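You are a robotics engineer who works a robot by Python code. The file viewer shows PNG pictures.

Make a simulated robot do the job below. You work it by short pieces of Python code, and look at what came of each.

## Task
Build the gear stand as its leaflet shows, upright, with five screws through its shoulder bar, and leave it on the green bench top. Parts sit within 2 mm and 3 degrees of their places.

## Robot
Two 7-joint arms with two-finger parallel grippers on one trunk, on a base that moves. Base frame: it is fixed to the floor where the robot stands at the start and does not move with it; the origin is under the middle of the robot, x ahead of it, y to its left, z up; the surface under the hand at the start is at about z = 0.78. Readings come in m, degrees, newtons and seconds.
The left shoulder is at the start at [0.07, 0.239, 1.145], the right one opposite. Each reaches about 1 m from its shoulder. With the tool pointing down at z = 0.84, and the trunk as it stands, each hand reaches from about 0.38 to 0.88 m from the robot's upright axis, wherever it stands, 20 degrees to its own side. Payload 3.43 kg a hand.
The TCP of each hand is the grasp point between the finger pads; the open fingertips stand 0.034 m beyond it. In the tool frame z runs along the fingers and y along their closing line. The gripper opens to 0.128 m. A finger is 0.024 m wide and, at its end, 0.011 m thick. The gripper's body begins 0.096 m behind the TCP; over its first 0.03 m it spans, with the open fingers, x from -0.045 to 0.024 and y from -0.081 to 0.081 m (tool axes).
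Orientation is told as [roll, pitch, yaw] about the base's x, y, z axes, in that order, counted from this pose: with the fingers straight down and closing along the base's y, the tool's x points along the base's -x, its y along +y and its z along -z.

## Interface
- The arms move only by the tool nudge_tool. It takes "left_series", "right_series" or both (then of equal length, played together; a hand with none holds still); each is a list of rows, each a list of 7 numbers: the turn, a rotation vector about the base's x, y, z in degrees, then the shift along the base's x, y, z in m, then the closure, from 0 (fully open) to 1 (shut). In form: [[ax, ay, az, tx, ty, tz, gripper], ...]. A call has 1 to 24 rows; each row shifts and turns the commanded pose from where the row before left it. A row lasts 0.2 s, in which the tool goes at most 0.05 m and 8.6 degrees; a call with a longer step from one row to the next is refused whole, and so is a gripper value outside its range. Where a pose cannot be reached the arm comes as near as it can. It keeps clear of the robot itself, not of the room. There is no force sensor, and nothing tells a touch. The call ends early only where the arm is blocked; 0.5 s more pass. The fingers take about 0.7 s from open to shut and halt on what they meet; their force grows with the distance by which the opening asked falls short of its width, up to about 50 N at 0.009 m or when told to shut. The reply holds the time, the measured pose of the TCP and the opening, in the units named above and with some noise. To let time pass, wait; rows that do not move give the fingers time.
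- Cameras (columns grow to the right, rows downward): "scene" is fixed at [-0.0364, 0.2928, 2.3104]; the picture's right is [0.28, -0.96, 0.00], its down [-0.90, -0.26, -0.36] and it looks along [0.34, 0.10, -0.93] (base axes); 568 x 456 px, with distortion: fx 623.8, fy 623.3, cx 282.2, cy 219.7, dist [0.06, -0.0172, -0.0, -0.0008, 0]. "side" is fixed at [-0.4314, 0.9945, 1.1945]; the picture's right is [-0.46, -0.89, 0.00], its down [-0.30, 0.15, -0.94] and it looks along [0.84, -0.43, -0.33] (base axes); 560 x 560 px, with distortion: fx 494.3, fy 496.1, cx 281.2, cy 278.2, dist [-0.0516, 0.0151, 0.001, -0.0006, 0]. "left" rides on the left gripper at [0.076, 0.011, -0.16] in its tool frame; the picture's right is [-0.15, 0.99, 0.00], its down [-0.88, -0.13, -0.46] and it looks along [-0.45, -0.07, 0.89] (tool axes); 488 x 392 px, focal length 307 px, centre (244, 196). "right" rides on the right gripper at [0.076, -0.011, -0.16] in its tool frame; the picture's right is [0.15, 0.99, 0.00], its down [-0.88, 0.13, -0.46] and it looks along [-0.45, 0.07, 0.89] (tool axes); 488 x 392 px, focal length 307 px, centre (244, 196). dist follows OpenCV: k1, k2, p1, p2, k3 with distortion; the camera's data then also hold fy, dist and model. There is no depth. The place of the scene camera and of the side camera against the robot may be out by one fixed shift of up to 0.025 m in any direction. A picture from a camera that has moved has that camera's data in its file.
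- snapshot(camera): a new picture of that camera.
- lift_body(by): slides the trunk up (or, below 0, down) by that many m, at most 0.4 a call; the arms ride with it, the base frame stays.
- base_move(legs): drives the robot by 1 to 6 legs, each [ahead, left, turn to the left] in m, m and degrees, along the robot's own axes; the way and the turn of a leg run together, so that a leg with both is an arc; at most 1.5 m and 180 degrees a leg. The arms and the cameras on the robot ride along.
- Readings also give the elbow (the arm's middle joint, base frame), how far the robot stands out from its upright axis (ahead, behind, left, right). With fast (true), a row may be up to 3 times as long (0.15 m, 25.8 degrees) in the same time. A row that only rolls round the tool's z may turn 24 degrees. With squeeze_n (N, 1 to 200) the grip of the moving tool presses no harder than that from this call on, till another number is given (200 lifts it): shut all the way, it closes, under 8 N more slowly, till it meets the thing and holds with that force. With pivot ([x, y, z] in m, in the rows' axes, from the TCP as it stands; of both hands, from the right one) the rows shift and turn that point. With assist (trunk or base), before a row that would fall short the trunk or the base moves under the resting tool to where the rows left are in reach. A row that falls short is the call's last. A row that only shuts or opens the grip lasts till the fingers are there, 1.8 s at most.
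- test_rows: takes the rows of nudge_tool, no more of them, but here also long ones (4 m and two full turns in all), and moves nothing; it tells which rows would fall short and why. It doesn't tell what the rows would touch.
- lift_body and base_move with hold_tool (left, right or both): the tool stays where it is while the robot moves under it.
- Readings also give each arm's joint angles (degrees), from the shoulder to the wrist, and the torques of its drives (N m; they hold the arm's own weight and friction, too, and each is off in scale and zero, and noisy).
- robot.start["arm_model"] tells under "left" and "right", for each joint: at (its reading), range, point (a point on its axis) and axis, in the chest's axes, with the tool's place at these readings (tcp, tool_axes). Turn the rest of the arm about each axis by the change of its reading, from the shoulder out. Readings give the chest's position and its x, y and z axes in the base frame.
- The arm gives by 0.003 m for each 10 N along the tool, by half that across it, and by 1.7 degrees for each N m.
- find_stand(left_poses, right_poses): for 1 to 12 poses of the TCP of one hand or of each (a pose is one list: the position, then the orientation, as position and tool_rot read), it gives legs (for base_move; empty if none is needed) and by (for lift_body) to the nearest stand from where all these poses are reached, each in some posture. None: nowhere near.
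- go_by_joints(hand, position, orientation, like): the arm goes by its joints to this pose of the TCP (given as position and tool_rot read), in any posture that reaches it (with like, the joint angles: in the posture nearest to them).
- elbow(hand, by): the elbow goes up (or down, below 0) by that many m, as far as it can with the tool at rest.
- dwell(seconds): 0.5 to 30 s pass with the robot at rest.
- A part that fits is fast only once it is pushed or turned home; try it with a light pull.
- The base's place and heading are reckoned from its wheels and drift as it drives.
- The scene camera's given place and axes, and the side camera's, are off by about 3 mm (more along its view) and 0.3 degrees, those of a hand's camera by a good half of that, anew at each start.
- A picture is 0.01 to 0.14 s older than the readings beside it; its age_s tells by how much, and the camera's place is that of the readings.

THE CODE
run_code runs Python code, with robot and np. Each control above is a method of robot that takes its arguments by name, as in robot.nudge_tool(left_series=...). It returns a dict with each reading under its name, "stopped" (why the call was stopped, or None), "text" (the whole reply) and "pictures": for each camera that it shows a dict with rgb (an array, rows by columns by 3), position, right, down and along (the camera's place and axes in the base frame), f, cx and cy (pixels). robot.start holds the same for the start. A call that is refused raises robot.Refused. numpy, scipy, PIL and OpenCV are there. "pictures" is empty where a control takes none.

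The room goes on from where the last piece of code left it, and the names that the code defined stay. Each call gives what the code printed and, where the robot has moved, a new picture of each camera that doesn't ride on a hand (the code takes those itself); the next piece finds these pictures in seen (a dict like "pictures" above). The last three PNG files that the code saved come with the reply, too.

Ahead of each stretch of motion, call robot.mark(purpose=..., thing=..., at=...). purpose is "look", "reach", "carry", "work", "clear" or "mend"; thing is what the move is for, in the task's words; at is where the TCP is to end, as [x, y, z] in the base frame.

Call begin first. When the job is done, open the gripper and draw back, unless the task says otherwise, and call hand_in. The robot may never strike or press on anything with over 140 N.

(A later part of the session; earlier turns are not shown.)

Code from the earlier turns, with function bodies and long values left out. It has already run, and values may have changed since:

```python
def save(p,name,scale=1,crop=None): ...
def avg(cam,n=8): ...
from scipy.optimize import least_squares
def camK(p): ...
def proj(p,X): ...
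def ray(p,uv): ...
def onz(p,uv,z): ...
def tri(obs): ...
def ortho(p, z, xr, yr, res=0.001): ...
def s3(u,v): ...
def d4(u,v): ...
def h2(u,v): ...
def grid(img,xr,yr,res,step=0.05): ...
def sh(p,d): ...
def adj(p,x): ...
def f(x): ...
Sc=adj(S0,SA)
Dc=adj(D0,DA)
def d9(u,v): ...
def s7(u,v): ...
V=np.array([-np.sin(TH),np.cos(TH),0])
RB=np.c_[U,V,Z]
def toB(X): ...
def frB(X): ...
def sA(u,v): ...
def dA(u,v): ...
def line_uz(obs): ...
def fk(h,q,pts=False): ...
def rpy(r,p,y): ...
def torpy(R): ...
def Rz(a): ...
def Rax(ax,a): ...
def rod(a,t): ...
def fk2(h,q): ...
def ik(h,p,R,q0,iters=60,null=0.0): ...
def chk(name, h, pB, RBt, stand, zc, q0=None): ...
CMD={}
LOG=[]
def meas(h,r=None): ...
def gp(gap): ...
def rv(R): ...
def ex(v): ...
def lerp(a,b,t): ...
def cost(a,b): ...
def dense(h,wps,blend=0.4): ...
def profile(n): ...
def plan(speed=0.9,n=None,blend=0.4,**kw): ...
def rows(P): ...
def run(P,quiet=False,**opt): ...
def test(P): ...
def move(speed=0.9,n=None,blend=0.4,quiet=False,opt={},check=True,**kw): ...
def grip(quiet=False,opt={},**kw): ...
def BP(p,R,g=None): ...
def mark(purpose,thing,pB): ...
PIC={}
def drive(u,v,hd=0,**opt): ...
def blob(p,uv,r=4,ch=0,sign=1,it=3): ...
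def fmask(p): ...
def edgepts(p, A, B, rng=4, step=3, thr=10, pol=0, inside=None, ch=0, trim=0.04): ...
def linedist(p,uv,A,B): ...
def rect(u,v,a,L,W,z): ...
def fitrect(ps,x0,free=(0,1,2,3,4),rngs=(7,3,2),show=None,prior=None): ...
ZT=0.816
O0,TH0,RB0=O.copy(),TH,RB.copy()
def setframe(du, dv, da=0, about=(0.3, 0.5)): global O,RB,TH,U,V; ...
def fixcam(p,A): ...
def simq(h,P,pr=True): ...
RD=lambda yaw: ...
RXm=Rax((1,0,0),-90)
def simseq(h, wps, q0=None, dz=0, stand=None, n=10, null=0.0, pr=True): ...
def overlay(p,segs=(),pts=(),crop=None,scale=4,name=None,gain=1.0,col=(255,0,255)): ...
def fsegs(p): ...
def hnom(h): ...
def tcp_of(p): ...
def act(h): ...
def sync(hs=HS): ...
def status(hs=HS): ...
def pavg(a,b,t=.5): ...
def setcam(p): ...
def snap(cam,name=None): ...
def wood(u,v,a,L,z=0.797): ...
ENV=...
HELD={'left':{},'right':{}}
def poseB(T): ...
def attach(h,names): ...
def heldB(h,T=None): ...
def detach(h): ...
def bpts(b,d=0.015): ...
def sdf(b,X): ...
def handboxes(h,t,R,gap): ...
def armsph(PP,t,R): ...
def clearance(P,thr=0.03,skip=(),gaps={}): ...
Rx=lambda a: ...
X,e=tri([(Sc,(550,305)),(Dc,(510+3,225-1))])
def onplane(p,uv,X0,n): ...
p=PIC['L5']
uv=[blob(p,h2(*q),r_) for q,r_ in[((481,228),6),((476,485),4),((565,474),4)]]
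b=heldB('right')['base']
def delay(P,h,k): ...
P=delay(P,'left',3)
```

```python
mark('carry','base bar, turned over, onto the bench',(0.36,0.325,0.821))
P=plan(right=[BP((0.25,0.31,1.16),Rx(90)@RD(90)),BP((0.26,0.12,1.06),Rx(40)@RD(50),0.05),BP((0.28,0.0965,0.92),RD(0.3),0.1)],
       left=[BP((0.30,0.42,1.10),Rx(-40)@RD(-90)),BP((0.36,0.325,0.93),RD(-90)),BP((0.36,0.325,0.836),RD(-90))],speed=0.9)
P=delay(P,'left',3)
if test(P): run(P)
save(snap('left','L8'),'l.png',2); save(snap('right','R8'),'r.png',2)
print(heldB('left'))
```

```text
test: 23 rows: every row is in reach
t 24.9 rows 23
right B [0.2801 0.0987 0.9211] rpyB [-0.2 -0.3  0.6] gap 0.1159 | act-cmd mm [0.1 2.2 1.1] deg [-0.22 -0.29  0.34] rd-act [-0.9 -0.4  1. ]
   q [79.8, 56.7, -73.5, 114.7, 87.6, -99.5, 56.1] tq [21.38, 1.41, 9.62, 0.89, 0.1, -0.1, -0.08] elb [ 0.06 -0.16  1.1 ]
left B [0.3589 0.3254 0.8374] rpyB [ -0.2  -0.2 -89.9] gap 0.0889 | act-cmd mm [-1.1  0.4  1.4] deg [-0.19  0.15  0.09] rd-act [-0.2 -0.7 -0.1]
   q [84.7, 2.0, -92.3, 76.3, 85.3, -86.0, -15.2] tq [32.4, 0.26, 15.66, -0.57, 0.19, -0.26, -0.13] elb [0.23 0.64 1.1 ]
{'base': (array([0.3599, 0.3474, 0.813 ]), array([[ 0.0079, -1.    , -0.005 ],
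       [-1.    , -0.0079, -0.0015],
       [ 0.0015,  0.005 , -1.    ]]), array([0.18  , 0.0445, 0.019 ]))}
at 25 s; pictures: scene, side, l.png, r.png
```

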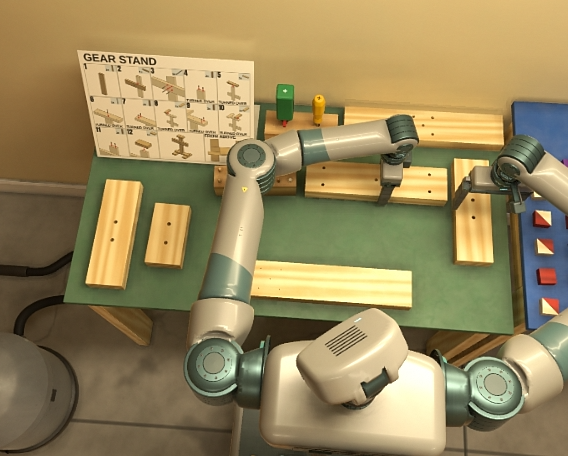

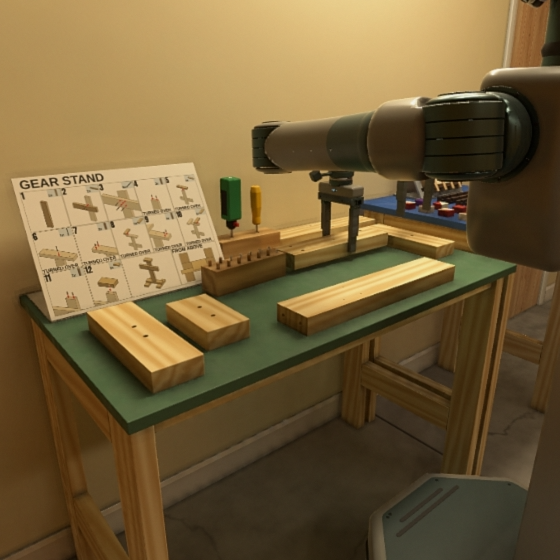

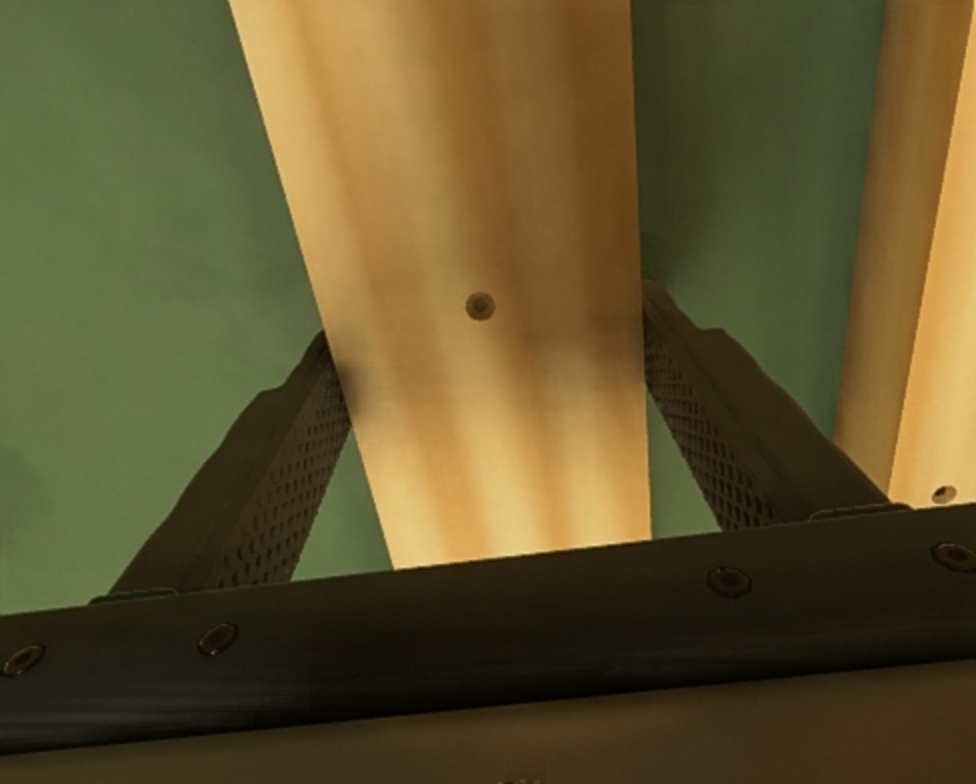

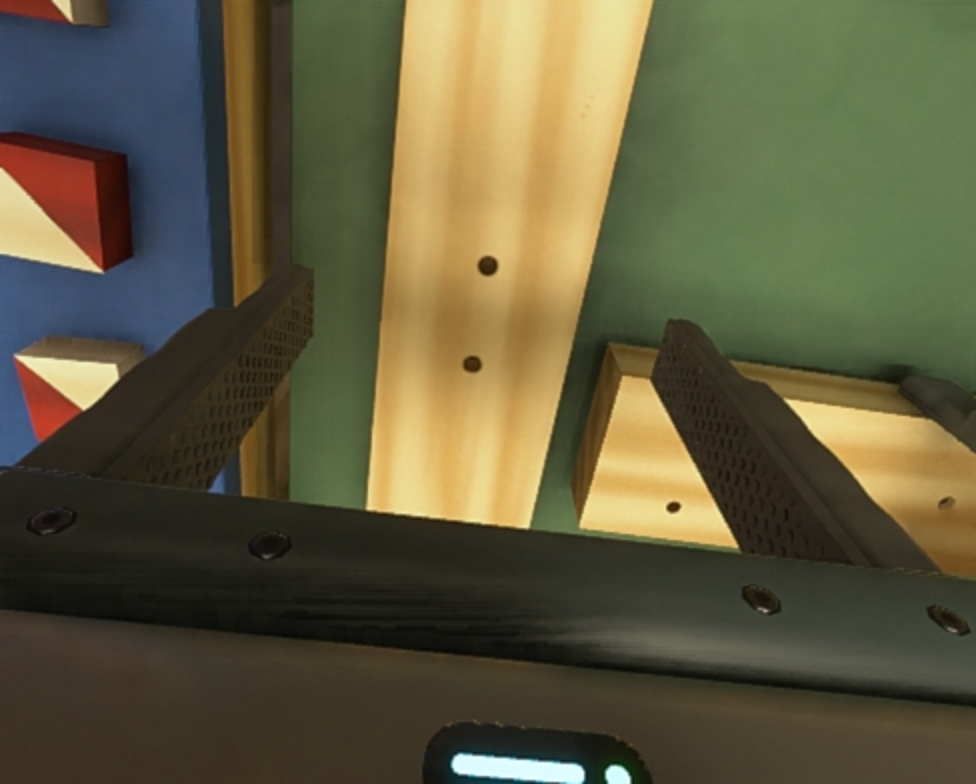

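```python
p=PIC['R8']; H=toB(onz(p,[blob(p,h2(*q),6) for q in[(487,266),(472,364)]],ZT)); print(H)
def rel(h,d=(0,0,0),rot=(0,0,0),g=None): return (CMD[h][0]+RB@np.array(d,float),ex(RB@np.radians(rot))@CMD[h][1],g)
def goto(h,pB,RBt,g=None):
    # target corrected by the present offset between command and reading
    a=act(h); return (frB(pB)+CMD[h][0]-a[0],CMD[h][1]@a[1].T@RB@RBt,g)
c=H.mean(0)
move(left=[rel('left',(0,0,-0.0172))],right=[BP((c[0]-0.02,c[1]-0.001,0.8225),RD(0.2))],speed=0.5)
snap('left','L9');snap('right','R9')
detach('left'); print(ENV['base'])
grip(left=0.1,right=1.0)
save(snap('left','L10'),'l.png',2); save(snap('right','R10'),'r.png',2)
```

```text
[[0.2771 0.0973 0.816 ]
 [0.325  0.0975 0.816 ]]
test: 6 rows: every row is in reach
t 26.6 rows 6
left B [0.3592 0.3246 0.8247] rpyB [  0.2   0.  -89.9] gap 0.0889 | act-cmd mm [-0.8 -0.4  5.9] deg [ 0.   -0.22  0.07] rd-act [-0.6 -0.8  0.3]
   q [83.6, 1.7, -92.9, 75.8, 84.1, -85.3, -15.3] tq [27.21, -1.24, 11.18, -1.18, 0.23, -0.33, -0.23] elb [0.23 0.64 1.1 ]
right B [0.2797 0.099  0.8232] rpyB [-0.2 -0.3  0.7] gap 0.1159 | act-cmd mm [-1.3  2.6  0.7] deg [-0.18 -0.32  0.45] rd-act [-0.5 -0.2  0.1]
   q [70.4, 56.5, -76.7, 113.2, 78.3, -91.1, 54.5] tq [20.19, 4.31, 9.67, 2.28, -0.03, -0.02, 0.02] elb [ 0.06 -0.16  1.06]
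(array([0.3604, 0.3467, 0.8004]), array([[ 0.0076, -1.    ,  0.0015],
       [-1.    , -0.0076,  0.0019],
       [-0.0019, -0.0015, -1.    ]]), array([0.18  , 0.0445, 0.019 ]))
t 28.3 rows 1
left B [0.3603 0.3246 0.8203] rpyB [ -0.1   0.1 -89.9] gap 0.1158 | act-cmd mm [ 0.3 -0.4  1.5] deg [0.05 0.09 0.15] rd-act [-0.1 -0.4  0.4]
   q [83.3, 1.7, -93.0, 75.4, 84.0, -85.2, -15.6] tq [28.13, -0.22, 12.7, -0.35, 0.09, -0.13, -0.05] elb [0.24 0.64 1.09]
right B [0.2812 0.0982 0.823 ] rpyB [-0.1 -0.1  0.5] gap 0.089 | act-cmd mm [0.1 1.8 0.5] deg [-0.11 -0.13  0.34] rd-act [ 0.  -0.3  0.1]
   q [70.4, 56.5, -76.6, 113.0, 78.5, -91.2, 54.5] tq [22.19, 4.57, 9.71, 2.28, -0.12, -0.09, -0.14] elb [ 0.06 -0.16  1.06]
at 28 s; pictures: scene, side, l.png, r.png
```

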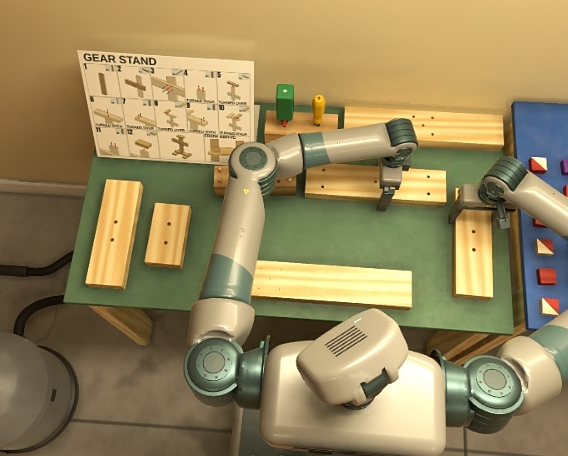

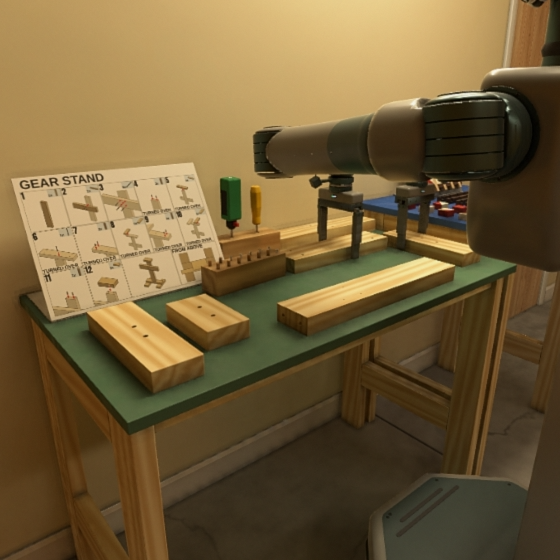

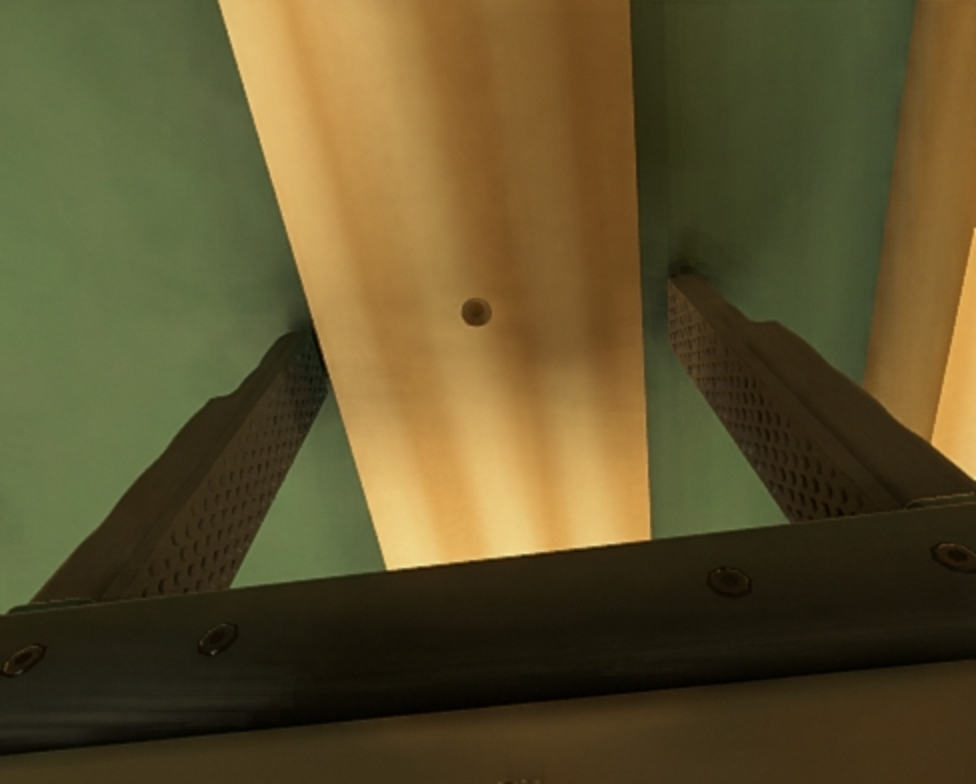

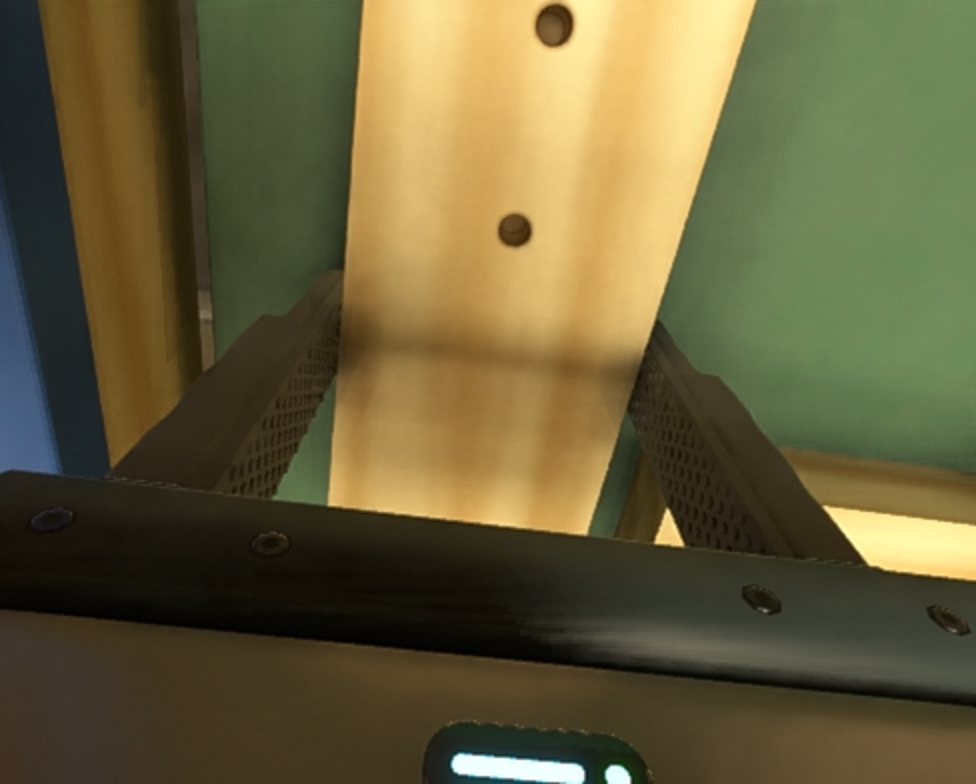

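```python
save(PIC['R9'],'r.png',2); save(PIC['L9'],'l.png',2)
print(LOG[-2]); print(LOG[-1])
p=PIC['R10']; H=toB(onz(p,[blob(p,h2(*q),r_) for q,r_ in[((554,24),11),((514,230),9)]],ZT)) if False else toB(onz(p,[h2(554,24),h2(514,230)],ZT)); print(H)
save(seen['scene'],'s.png',4,(380,130,568,340))
```

```text
clock: 26.6
left_position: [0.6888, 0.2419, 0.825]
left_tool_rot: [0.2, 0.0, -78.1]
left_finger_gap: 0.0889
left_joint angles: [83.6, 1.7, -92.9, 75.8, 84.1, -85.3, -15.3]
left_joint torques: [27.21, -1.24, 11.18, -1.18, 0.23, -0.33, -0.23]
left_elbow: [0.5003, 0.5247, 1.0951]
right_position: [0.6576, 0.0053, 0.8233]
right_tool_rot: [-0.2, -0.3, 12.6]
right_finger_gap: 0.1159
right_joint angles: [70.4, 56.5, -76.7, 113.2, 78.3, -91.1, 54.5]
right_joint torques: [20.19, 4.31, 9.67, 2.28, -0.03, -0.02, 0.02]
right_elbow: [0.4916, -0.2928, 1.0602]
left joints allow a turn about the tool's z of: [150.0, -190.0]
right joints allow a turn about the tool's z of: [120.0, -220.0]
trunk travel left (down, up): [-0.625, 0.315]
robot x, y, heading: [0.0612, 0.2094, 12.1]
stands out: [0.687, 0.299, 0.303, 0.659]
chest position: [0.0653, 0.2085, 1.1409]
chest axes: [[0.979, 0.2037, -0.0039], [-0.2037, 0.979, 0.0016], [0.0041, -0.0008, 1.0]]
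clock: 28.3
left_position: [0.6903, 0.2425, 0.8207]
left_tool_rot: [-0.1, 0.1, -78.0]
left_finger_gap: 0.1158
left_joint angles: [83.3, 1.7, -93.0, 75.4, 84.0, -85.2, -15.6]
left_joint torques: [28.13, -0.22, 12.7, -0.35, 0.09, -0.13, -0.05]
left_elbow: [0.5034, 0.523, 1.0912]
right_position: [0.6597, 0.0048, 0.8231]
right_tool_rot: [-0.1, -0.1, 12.5]
right_finger_gap: 0.089
right_joint angles: [70.4, 56.5, -76.6, 113.0, 78.5, -91.2, 54.5]
right_joint torques: [22.19, 4.57, 9.71, 2.28, -0.12, -0.09, -0.14]
right_elbow: [0.4916, -0.2928, 1.0602]
left joints allow a turn about the tool's z of: [150.0, -190.0]
right joints allow a turn about the tool's z of: [120.0, -220.0]
trunk travel left (down, up): [-0.625, 0.315]
robot x, y, heading: [0.0613, 0.2094, 12.1]
stands out: [0.699, 0.299, 0.302, 0.659]
chest position: [0.0657, 0.2082, 1.142]
chest axes: [[0.979, 0.2036, -0.0046], [-0.2036, 0.979, 0.0018], [0.0049, -0.0008, 1.0]]
[[0.192  0.0994 0.816 ]
 [0.2402 0.0986 0.816 ]]
at 28 s; pictures: r.png, l.png, s.png
```

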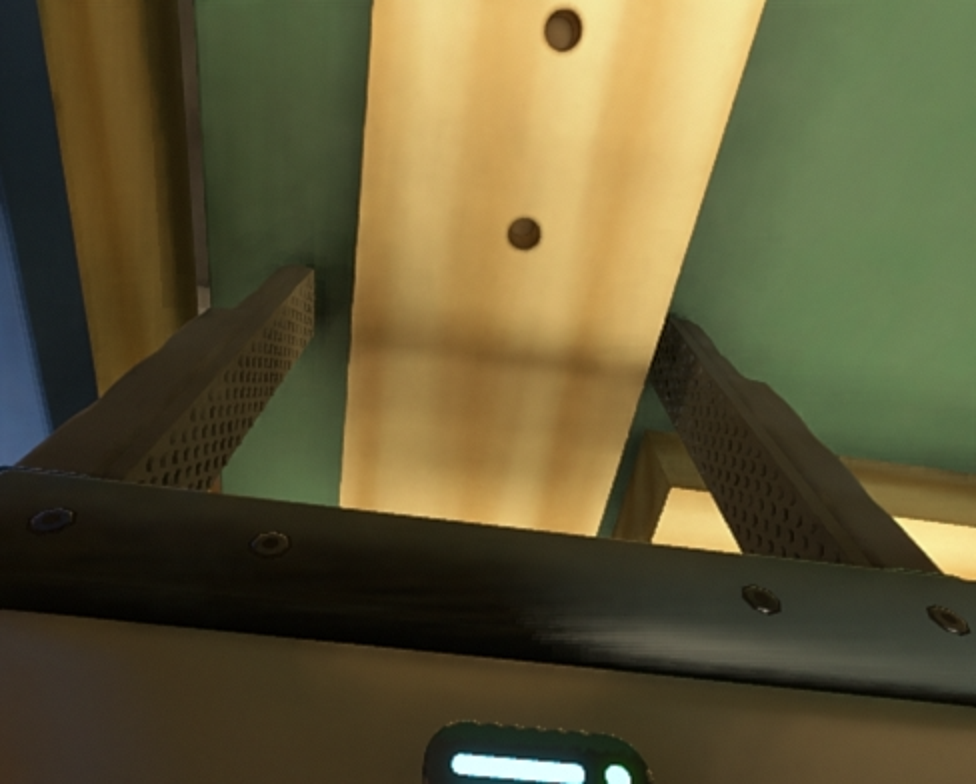

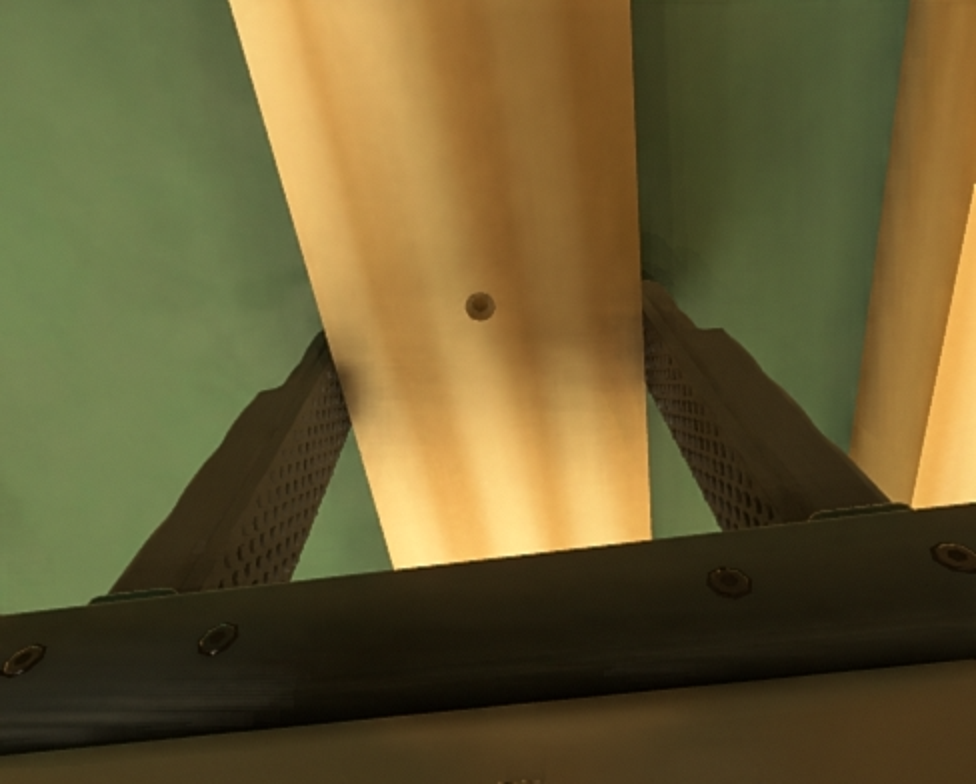

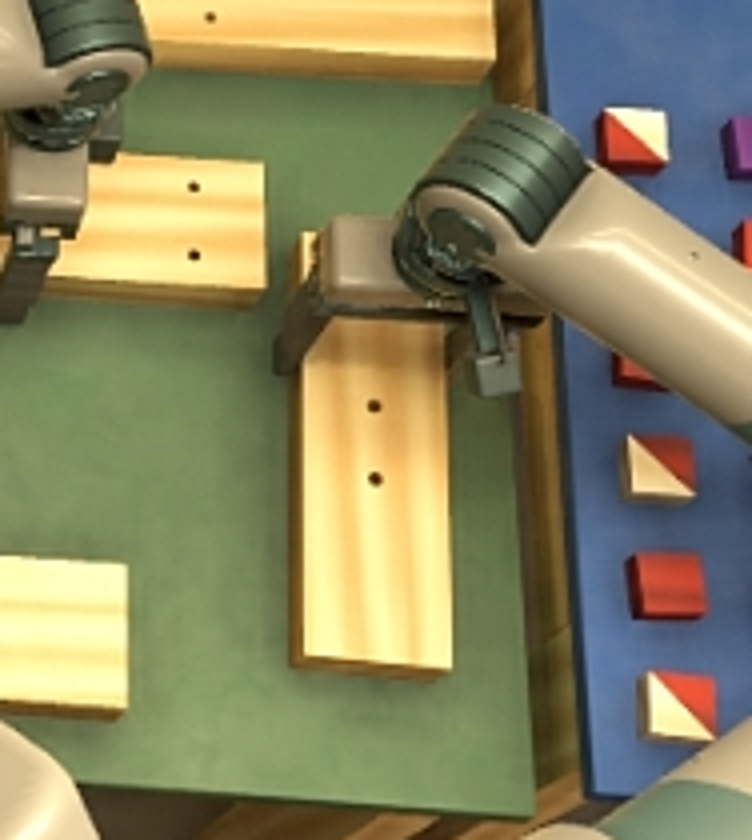

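```python
ZT=0.818; ZB=0.780
for n in('post','shoulder','footL','cap'): ENV[n][0][2]=0.799
ENV['bench'][0][2]=0.73; ENV['base']=wood(.3604,.3467,90,.36,.799); ENV['footR']=wood(.2165,.0985,0,.28,.799)
attach('right',['footR'])
mark('carry','right foot, to turn it over',(0.25,0.40,1.225))
P=plan(right=[BP((0.281,0.0965,0.90),RD(0.2))],left=[BP((0.36,0.325,0.90),RD(-90)),BP((0.33,0.40,0.97),Rx(-15)@RD(-90),0.0)],speed=0.8); clearance(P)
if test(P): run(P)
save(snap('left','L11'),'l.png',2); save(snap('right','R11'),'r.png',2)
```

```text
left q min [ 83.   2. -93.  75.  84. -89. -16.] max [ 89.  21. -80.  97.  94. -85. -13.] end [ 89.  21. -80.  97.  94. -85. -13.] err 0.0000 elbow end [0.22 0.78 1.14]
right q min [ 70.  56. -77. 112.  79. -98.  55.] max [ 77.  56. -73. 114.  86. -91.  56.] end [ 77.  56. -73. 114.  86. -98.  56.] err 0.0000 elbow end [ 0.07 -0.16  1.09]
near (of 7): [(('r.footR', 'bench'), (0.006, 1)), (('l.tip1', 'base'), (0.013, 1)), (('l.tip-1', 'base'), (0.013, 1)), (('r.tip1', 'bench'), (0.015, 1)), (('r.tip-1', 'bench'), (0.015, 1)), (('l.tip1', 'bench'), (0.02, 1)), (('l.tip-1', 'bench'), (0.02, 1)), (('l.fin1', 'base'), (0.026, 1)), (('l.fin-1', 'base'), (0.026, 1)), (('r.footR', 'base'), (0.026, 3)), (('r.tip1', 'base'), (0.027, 1)), (('r.fin1', 'base'), (0.03, 1))]
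test: 7 rows: every row is in reach
t 30.3 rows 7
right B [0.2811 0.0976 0.9006] rpyB [0.1 0.  0.6] gap 0.0887 | act-cmd mm [0.1 1.1 0.6] deg [0.07 0.03 0.45] rd-act [-0.1  0.2 -0. ]
   q [76.9, 56.6, -73.3, 114.0, 85.4, -97.9, 55.2] tq [23.59, 2.48, 10.33, 0.78, 0.24, -0.28, -0.19] elb [ 0.06 -0.16  1.1 ]
left B [0.3291 0.3997 0.9715] rpyB [  0.3 -14.7 -89.8] gap 0.1263 | act-cmd mm [-0.9 -0.3  1.5] deg [ 0.31 -0.28  0.27] rd-act [-0.1 -1.   0.4]
   q [89.6, 20.3, -80.5, 98.0, 93.4, -84.7, -11.8] tq [27.88, 0.77, 13.54, -1.22, 0.22, 0.02, -0.08] elb [0.22 0.78 1.15]
at 30 s; pictures: scene, side, l.png, r.png
```

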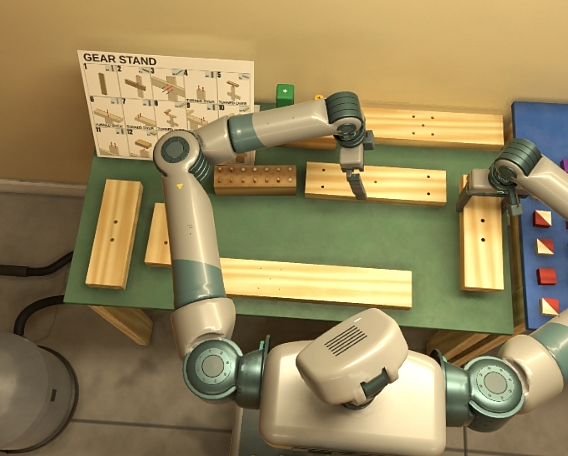

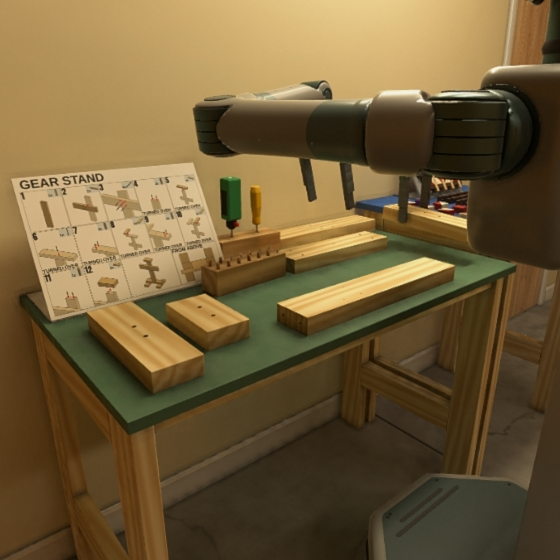

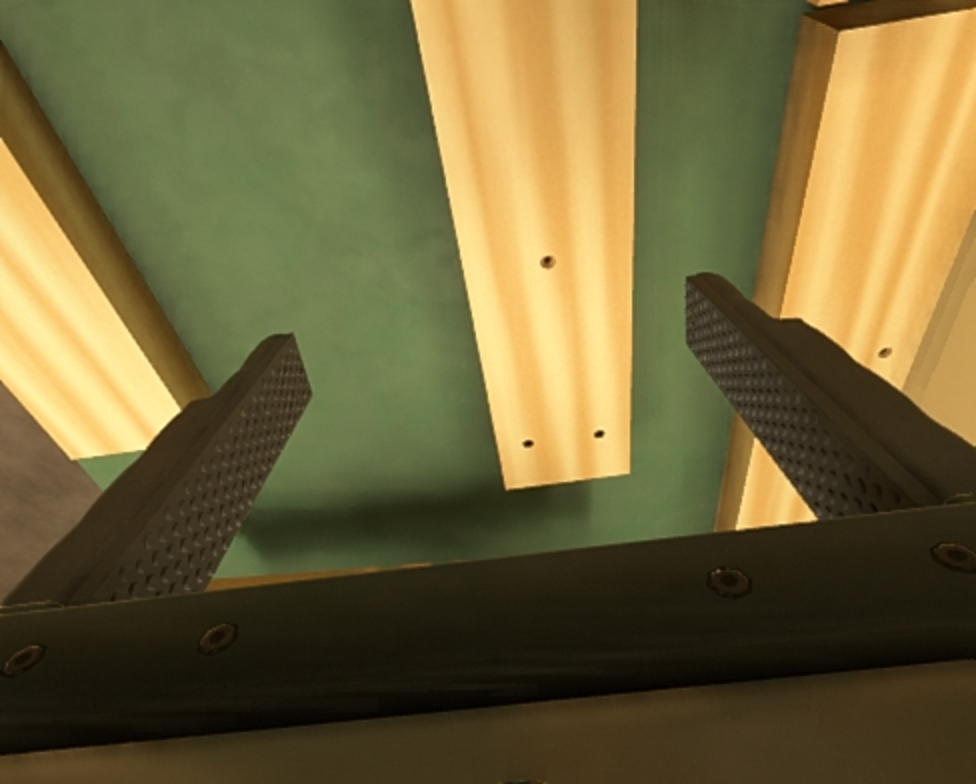

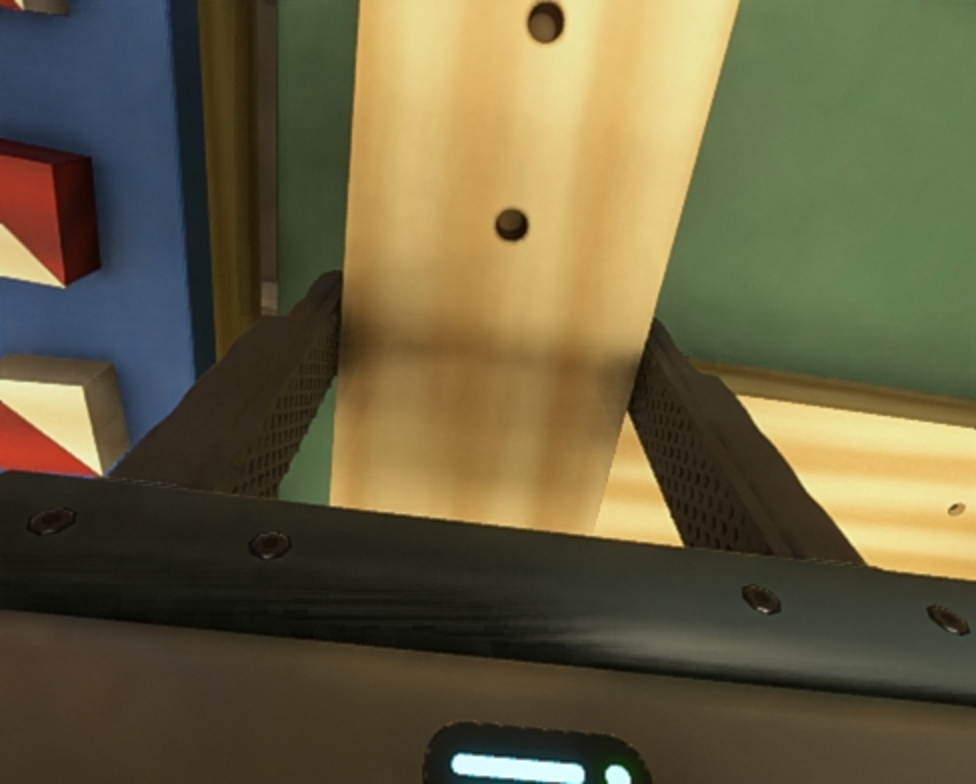

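```python
P=plan(right=[BP((0.27,0.16,1.02),Rx(15)@RD(25)),BP((0.25,0.30,1.17),Rx(60)@RD(70)),BP((0.25,0.40,1.235),Rx(90)@RD(90))],left=[BP((0.28,0.55,1.10),Rx(-50)@RD(-90)),BP((0.25,0.54,1.17),RXm@RD(-90),0.0)],speed=0.9); clearance(P)
if test(P): run(P)
save(snap('left','L12'),'l.png',2); save(snap('right','R12'),'r.png',2)
```

```text
left q min [ 55.  21. -80.  97.  94. -84. -49.] max [ 89.  56. -38. 118. 141. -45. -13.] end [ 55.  55. -38. 118. 141. -45. -49.] err 0.0001 elbow end [0.04 0.99 1.02]
right q min [ 63.  36. -73. 113.  85. -98. -19.] max [ 83.  56. -35. 119. 118. -46.  56.] end [ 63.  36. -35. 119. 114. -46. -19.] err 0.0000 elbow end [ 0.14 -0.06  1.01]
near (of 18): []
test: 18 rows: every row is in reach
t 35.5 rows 18
right B [0.249  0.4027 1.2346] rpyB [-144.3  -89.6 -125.8] gap 0.0887 | act-cmd mm [-1.   2.7 -0.4] deg [ 0.33 -0.23 -0.14] rd-act [ 0.3 -0.6  0.2]
   q [63.5, 36.8, -35.2, 119.7, 114.1, -45.4, -19.2] tq [24.43, 1.69, 9.75, 0.0, 0.54, 2.13, -0.12] elb [ 0.14 -0.06  1.01]
left B [0.2496 0.5394 1.1719] rpyB [-95.9 -89.5   6.1] gap 0.1263 | act-cmd mm [-0.4 -0.6  1.9] deg [-0.05  0.45  0.16] rd-act [-0.2 -0.2  0.3]
   q [56.6, 54.6, -39.1, 118.9, 139.8, -44.2, -47.1] tq [19.41, 9.93, 11.85, -0.4, 0.57, 0.48, -0.05] elb [0.04 1.   1.02]
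at 36 s; pictures: scene, side, l.png, r.png
```

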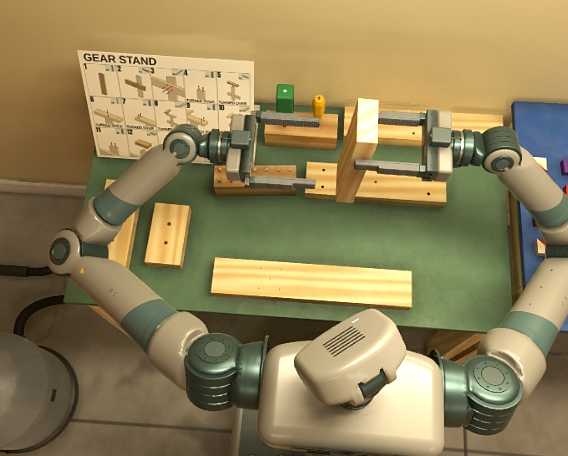

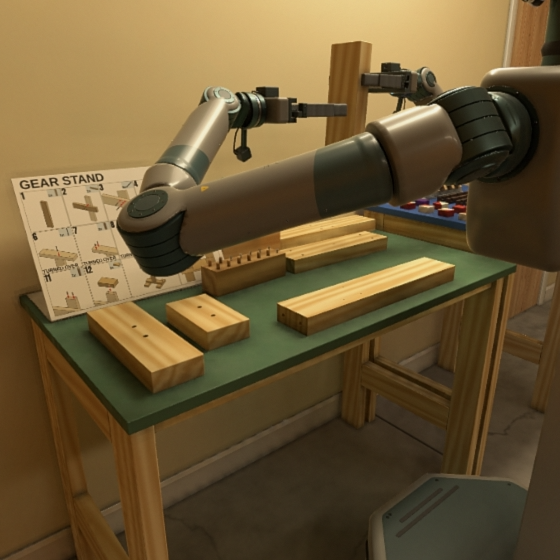

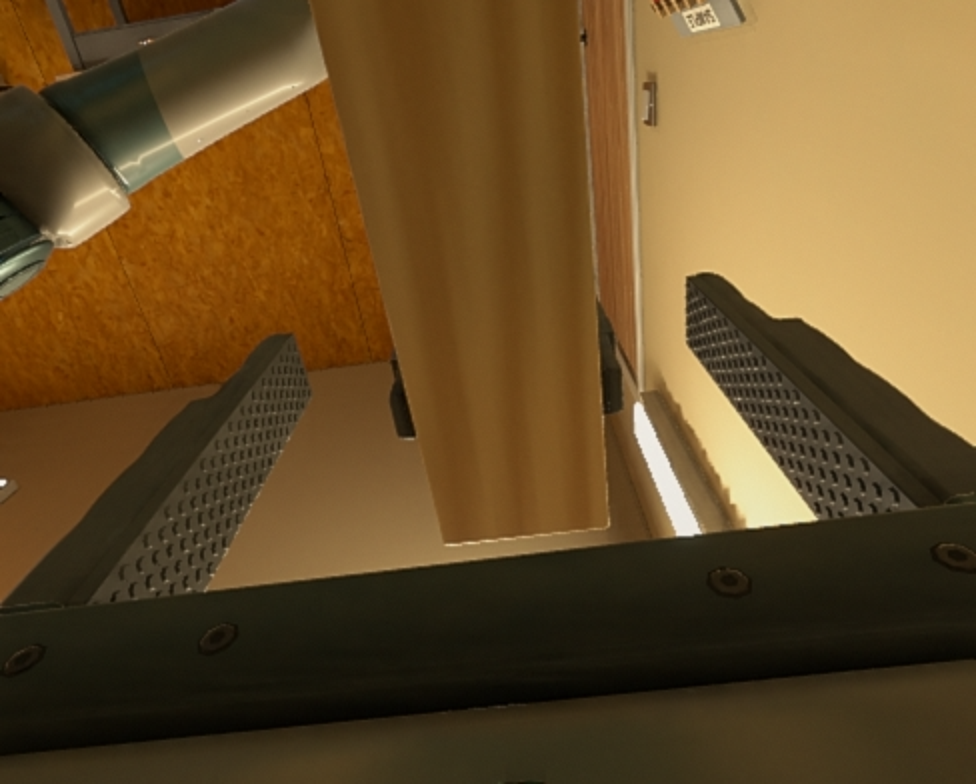

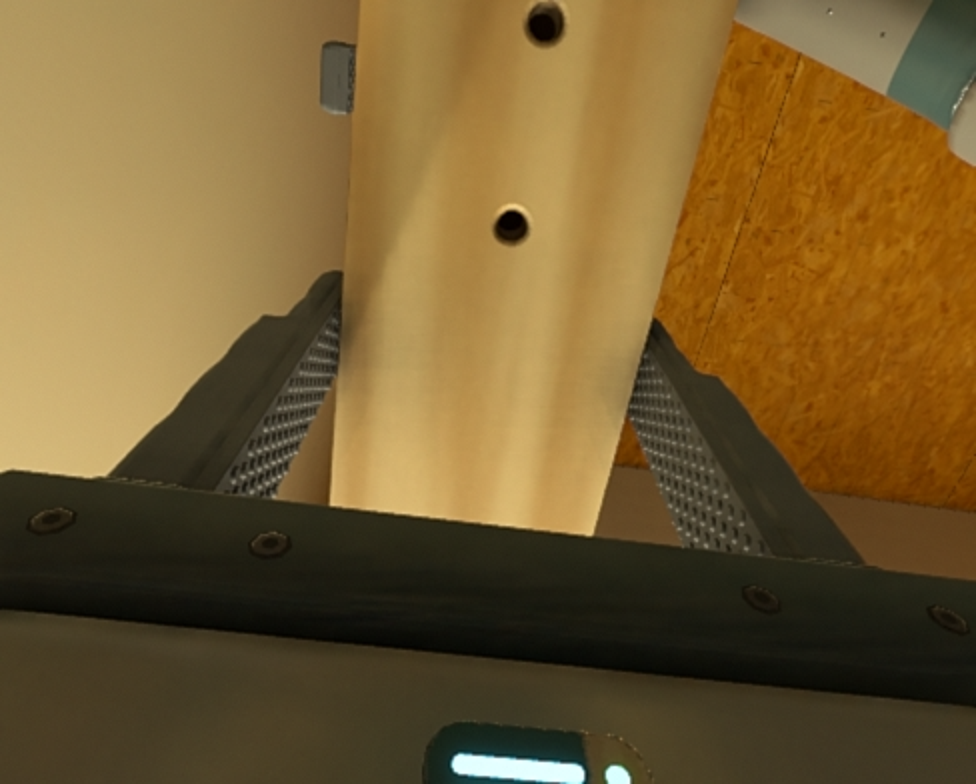

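```python
def boxedges(b,cam,faces_only=False):
    c,R,hs=b; cl=(toB(cam)-c)@R; out=[]
    for ax in range(3):
        a1,a2=[k for k in range(3) if k!=ax]
        for s1 in(1,-1):
            for s2 in(1,-1):
                f1=s1*cl[a1]-hs[a1]; f2=s2*cl[a2]-hs[a2]
                if f1<=0 and f2<=0: continue
                # skip edges next to a face that is seen at a grazing angle
                d=np.linalg.norm(cl)
                if (0<f1<0.06*d and f2>0) or (0<f2<0.06*d and f1>0) or (0<f1<0.06*d and f2<=0) or (0<f2<0.06*d and f1<=0): continue
                A=np.zeros(3);A[a1]=s1*hs[a1];A[a2]=s2*hs[a2];B=A.copy();A[ax]=-hs[ax];B[ax]=hs[ax]
                out.append((A,B,f1>0 and f2>0))
    return out
def occl(p,X,boxes):
    # which of the bench-frame points X are hidden by boxes
    c=toB(p['position']); hid=np.zeros(len(X),bool)
    for bc,R,hs in boxes:
        o=(c-bc)@R; d=(X-c)@R; d=np.where(np.abs(d)<1e-9,1e-9,d); h=hs+0.002
        t1=(-h-o)/d;t2=(h-o)/d; tn=np.minimum(t1,t2).max(1);tf=np.maximum(t1,t2).min(1)
        hid|=(tn<tf)&(tn<1.0)&(tf>0)
    return hid
def edgeobs(p,b,rg,occ=(),thr=6,bias=0.0):
    E=[]
    for A,B,inner in boxedges(b,p['position']):
        a,bb=b[0]+b[1]@A,b[0]+b[1]@B
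        uv=edgepts(p,frB(a),frB(bb),rg,thr=thr)
        if len(uv) and occ:
            c,v=ray(p,uv); c=toB(c);v=v@RB; d=(bb-a)/np.linalg.norm(bb-a)
            n=np.cross(v,d); t=(np.cross(a-c,d)*n).sum(1)/(n*n).sum(1); uv=uv[~occl(p,c+v*t[:,None],occ)]
        if len(uv)>2: E.append((p,A,B,uv))
    return E
def fitbox(ps,b0,holes=(),sig=(.01,.01,.01,3,3,3),rngs=(8,4,2),occ=(),show=True,wh=4,edges=True):
    x=np.zeros(6); sg=np.array(sig,float)
    mk=lambda x:(b0[0]+x[:3],ex(np.radians(x[3:]))@b0[1],b0[2])
    for rg in rngs:
        E=sum([edgeobs(p,mk(x),rg,occ) for p in ps],[]) if edges else []
        def f(x):
            c,R,hs=mk(x)
            return np.concatenate([linedist(p,uv,frB(c+R@A),frB(c+R@B)) for p,A,B,uv in E]+[wh*(proj(p,frB(c+R@np.array(X)))[0]-uv) for p,X,uv in holes]+[0.6*x/sg])
        s=least_squares(f,x,loss='soft_l1',f_scale=0.4,x_scale=[.001]*3+[.3]*3); x=s.x
    b=mk(x)
    if show: print('box',b[0],'d mm',(x[:3]*1000).round(1),'deg',x[3:].round(2),'med px %.2f'%np.median(np.abs(s.fun)),'edges',[len(e[3]) for e in E],'holes',[np.round(proj(p,frB(b[0]+b[1]@np.array(X)))[0]-uv,1).tolist() for p,X,uv in holes])
    return b,E
def bsegs(b,p): return [(frB(b[0]+b[1]@A),frB(b[0]+b[1]@B)) for A,B,i in boxedges(b,p['position'])]
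b0=heldB('right')['footR']; pr=PIC['R12']
hl=[(pr,(-.024,0,.019),blob(pr,h2(545,24),7,it=2) if False else h2(544.5,23)),(pr,(.024,0,.019),blob(pr,h2(511,226),10))]
b,E=fitbox([PIC['L12'],pr],b0,hl,rngs=(12,6,3,2))
overlay(PIC['L12'],bsegs(b,PIC['L12']),scale=2,name='l.png'); overlay(pr,bsegs(b,pr),scale=2,name='r.png'); print(b)
```

```text
box [0.249  0.4315 1.1701] d mm [0.6 4.5 0.1] deg [ 2.29  0.03 -1.14] med px 0.32 edges [63, 65, 34, 38] holes [[1.7, 0.2], [1.0, -0.1]]
(array([0.249 , 0.4315, 1.1701]), array([[ 0.0054, -0.9998, -0.0203],
       [-0.0434,  0.02  , -0.9989],
       [ 0.999 ,  0.0063, -0.0433]]), array([0.14  , 0.0445, 0.019 ]))
at 36 s; pictures: l.png, r.png
```

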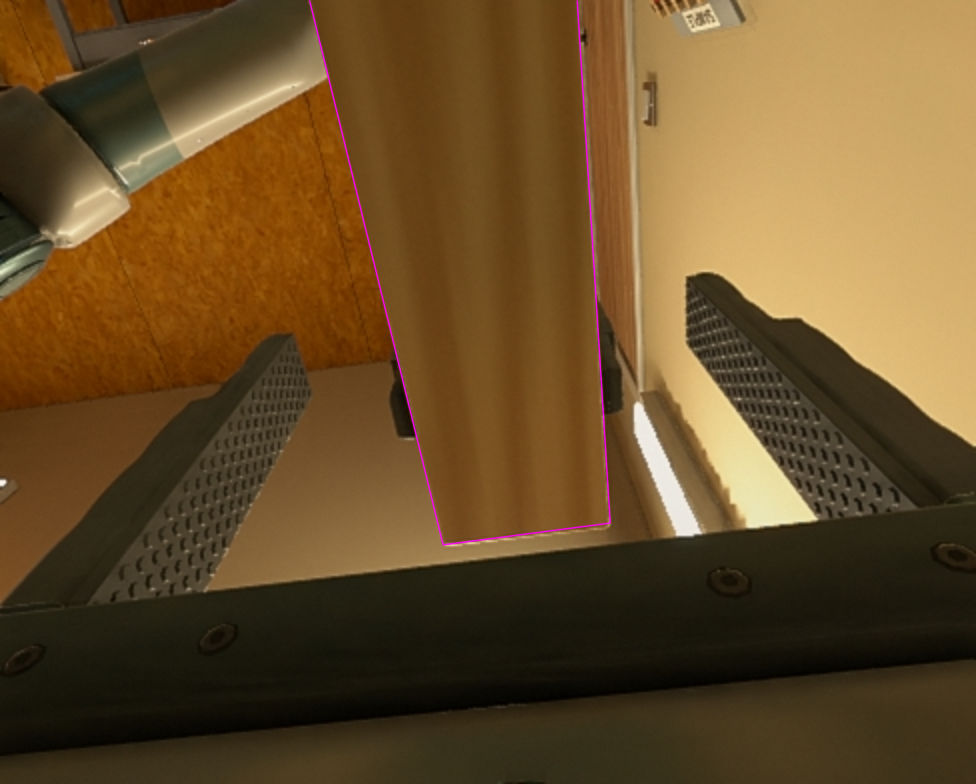

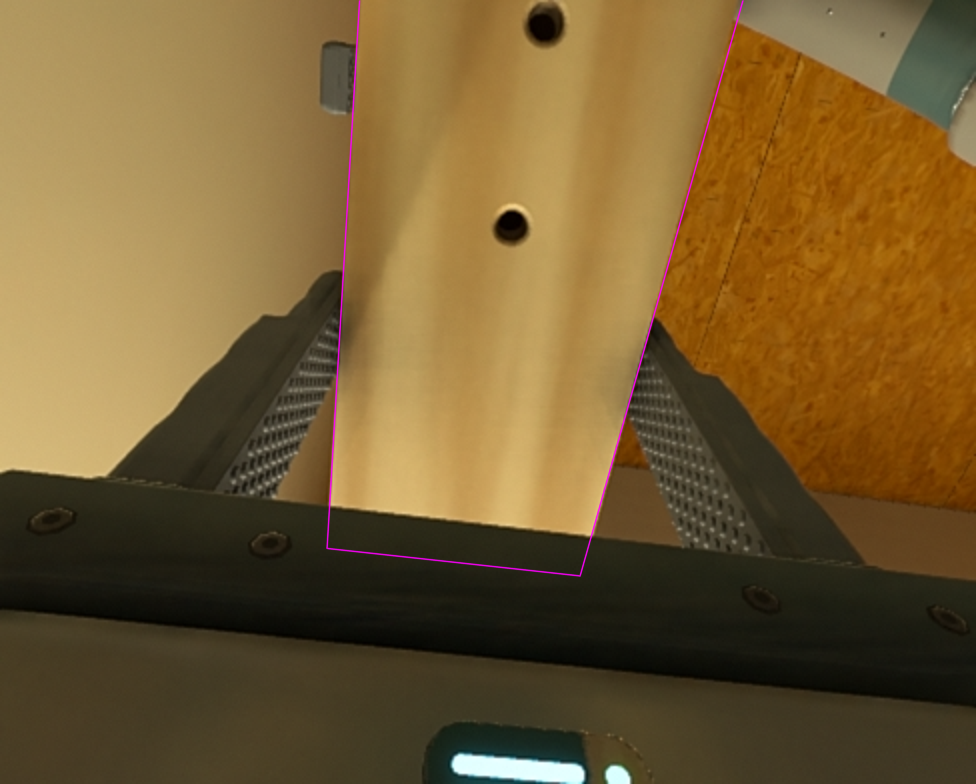

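```python
b=(b[0],Rx(2.4)@np.array([[0,-1,0],[0,0,-1],[1,0,0.]]),b[2]); n=-b[1][:,2]; tgt=b[0]+n*0.0245; print(tgt)
HELD['right']={}; ENV['footR']=b; attach('right',['footR'])
mark('reach','right foot, from the other hand',tgt)
P=plan(left=[BP(tgt+[0.0005,0.001,-0.0015],Rx(-90+2.4)@RD(-90),0.06)],speed=0.6); clearance(P,0.02)
if test(P): run(P)
p=snap('left','L13'); fitbox([p],b,sig=(.005,.005,.001,2,1,1))
grip(left=1.0); status(['right'])
save(snap('left','L14'),'l.png',2)
```

```text
[0.249  0.456  1.1711]
left q min [ 56.  47. -50. 118. 128. -45. -49.] max [ 65.  54. -39. 120. 140. -37. -38.] end [ 65.  47. -50. 120. 128. -37. -38.] err 0.0000 elbow end [0.1  0.96 1.03]
near (of 5): [(('l.tip1', 'r.footR'), (0.015, 5)), (('l.tip-1', 'r.footR'), (0.016, 5))]
test: 5 rows: every row is in reach
t 37.2 rows 5
left B [0.2487 0.4554 1.1705] rpyB [ -9.  -87.9 -81.1] gap 0.1209 | act-cmd mm [-0.8 -1.6  0.9] deg [-0.34  0.33 -0.08] rd-act [-0.5 -0.9  0.3]
   q [65.9, 47.4, -50.9, 121.2, 127.7, -35.5, -36.5] tq [20.38, 6.4, 12.49, -0.41, 0.4, 0.48, -0.1] elb [0.1  0.96 1.04]
box [0.2497 0.4318 1.1701] d mm [0.7 0.3 0. ] deg [1.03 0.22 0.  ] med px 0.35 edges [48, 53] holes []
t 38.3 rows 1
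left B [0.2486 0.4556 1.1703] rpyB [-10.8 -87.8 -79.2] gap 0.0889 | act-cmd mm [-0.8 -1.4  0.7] deg [-0.29  0.4  -0.01] rd-act [-0.5 -0.9  0.3]
   q [65.8, 47.5, -50.8, 121.2, 127.6, -35.5, -36.4] tq [20.66, 6.49, 12.54, -0.47, 0.59, 0.47, -0.06] elb [0.1  0.96 1.04]
right B [0.249  0.4026 1.2345] rpyB [-156.8  -89.6 -113.4] gap 0.0887 | act-cmd mm [-1.   2.6 -0.5] deg [ 0.37 -0.16 -0.12] rd-act [ 0.3 -0.5  0.2]
   q [63.4, 36.8, -35.2, 119.8, 114.1, -45.4, -19.3] tq [24.09, 2.52, 9.6, 0.1, 0.31, 2.27, -0.08] elb [ 0.14 -0.06  1.01]
at 38 s; pictures: scene, side, l.png
```

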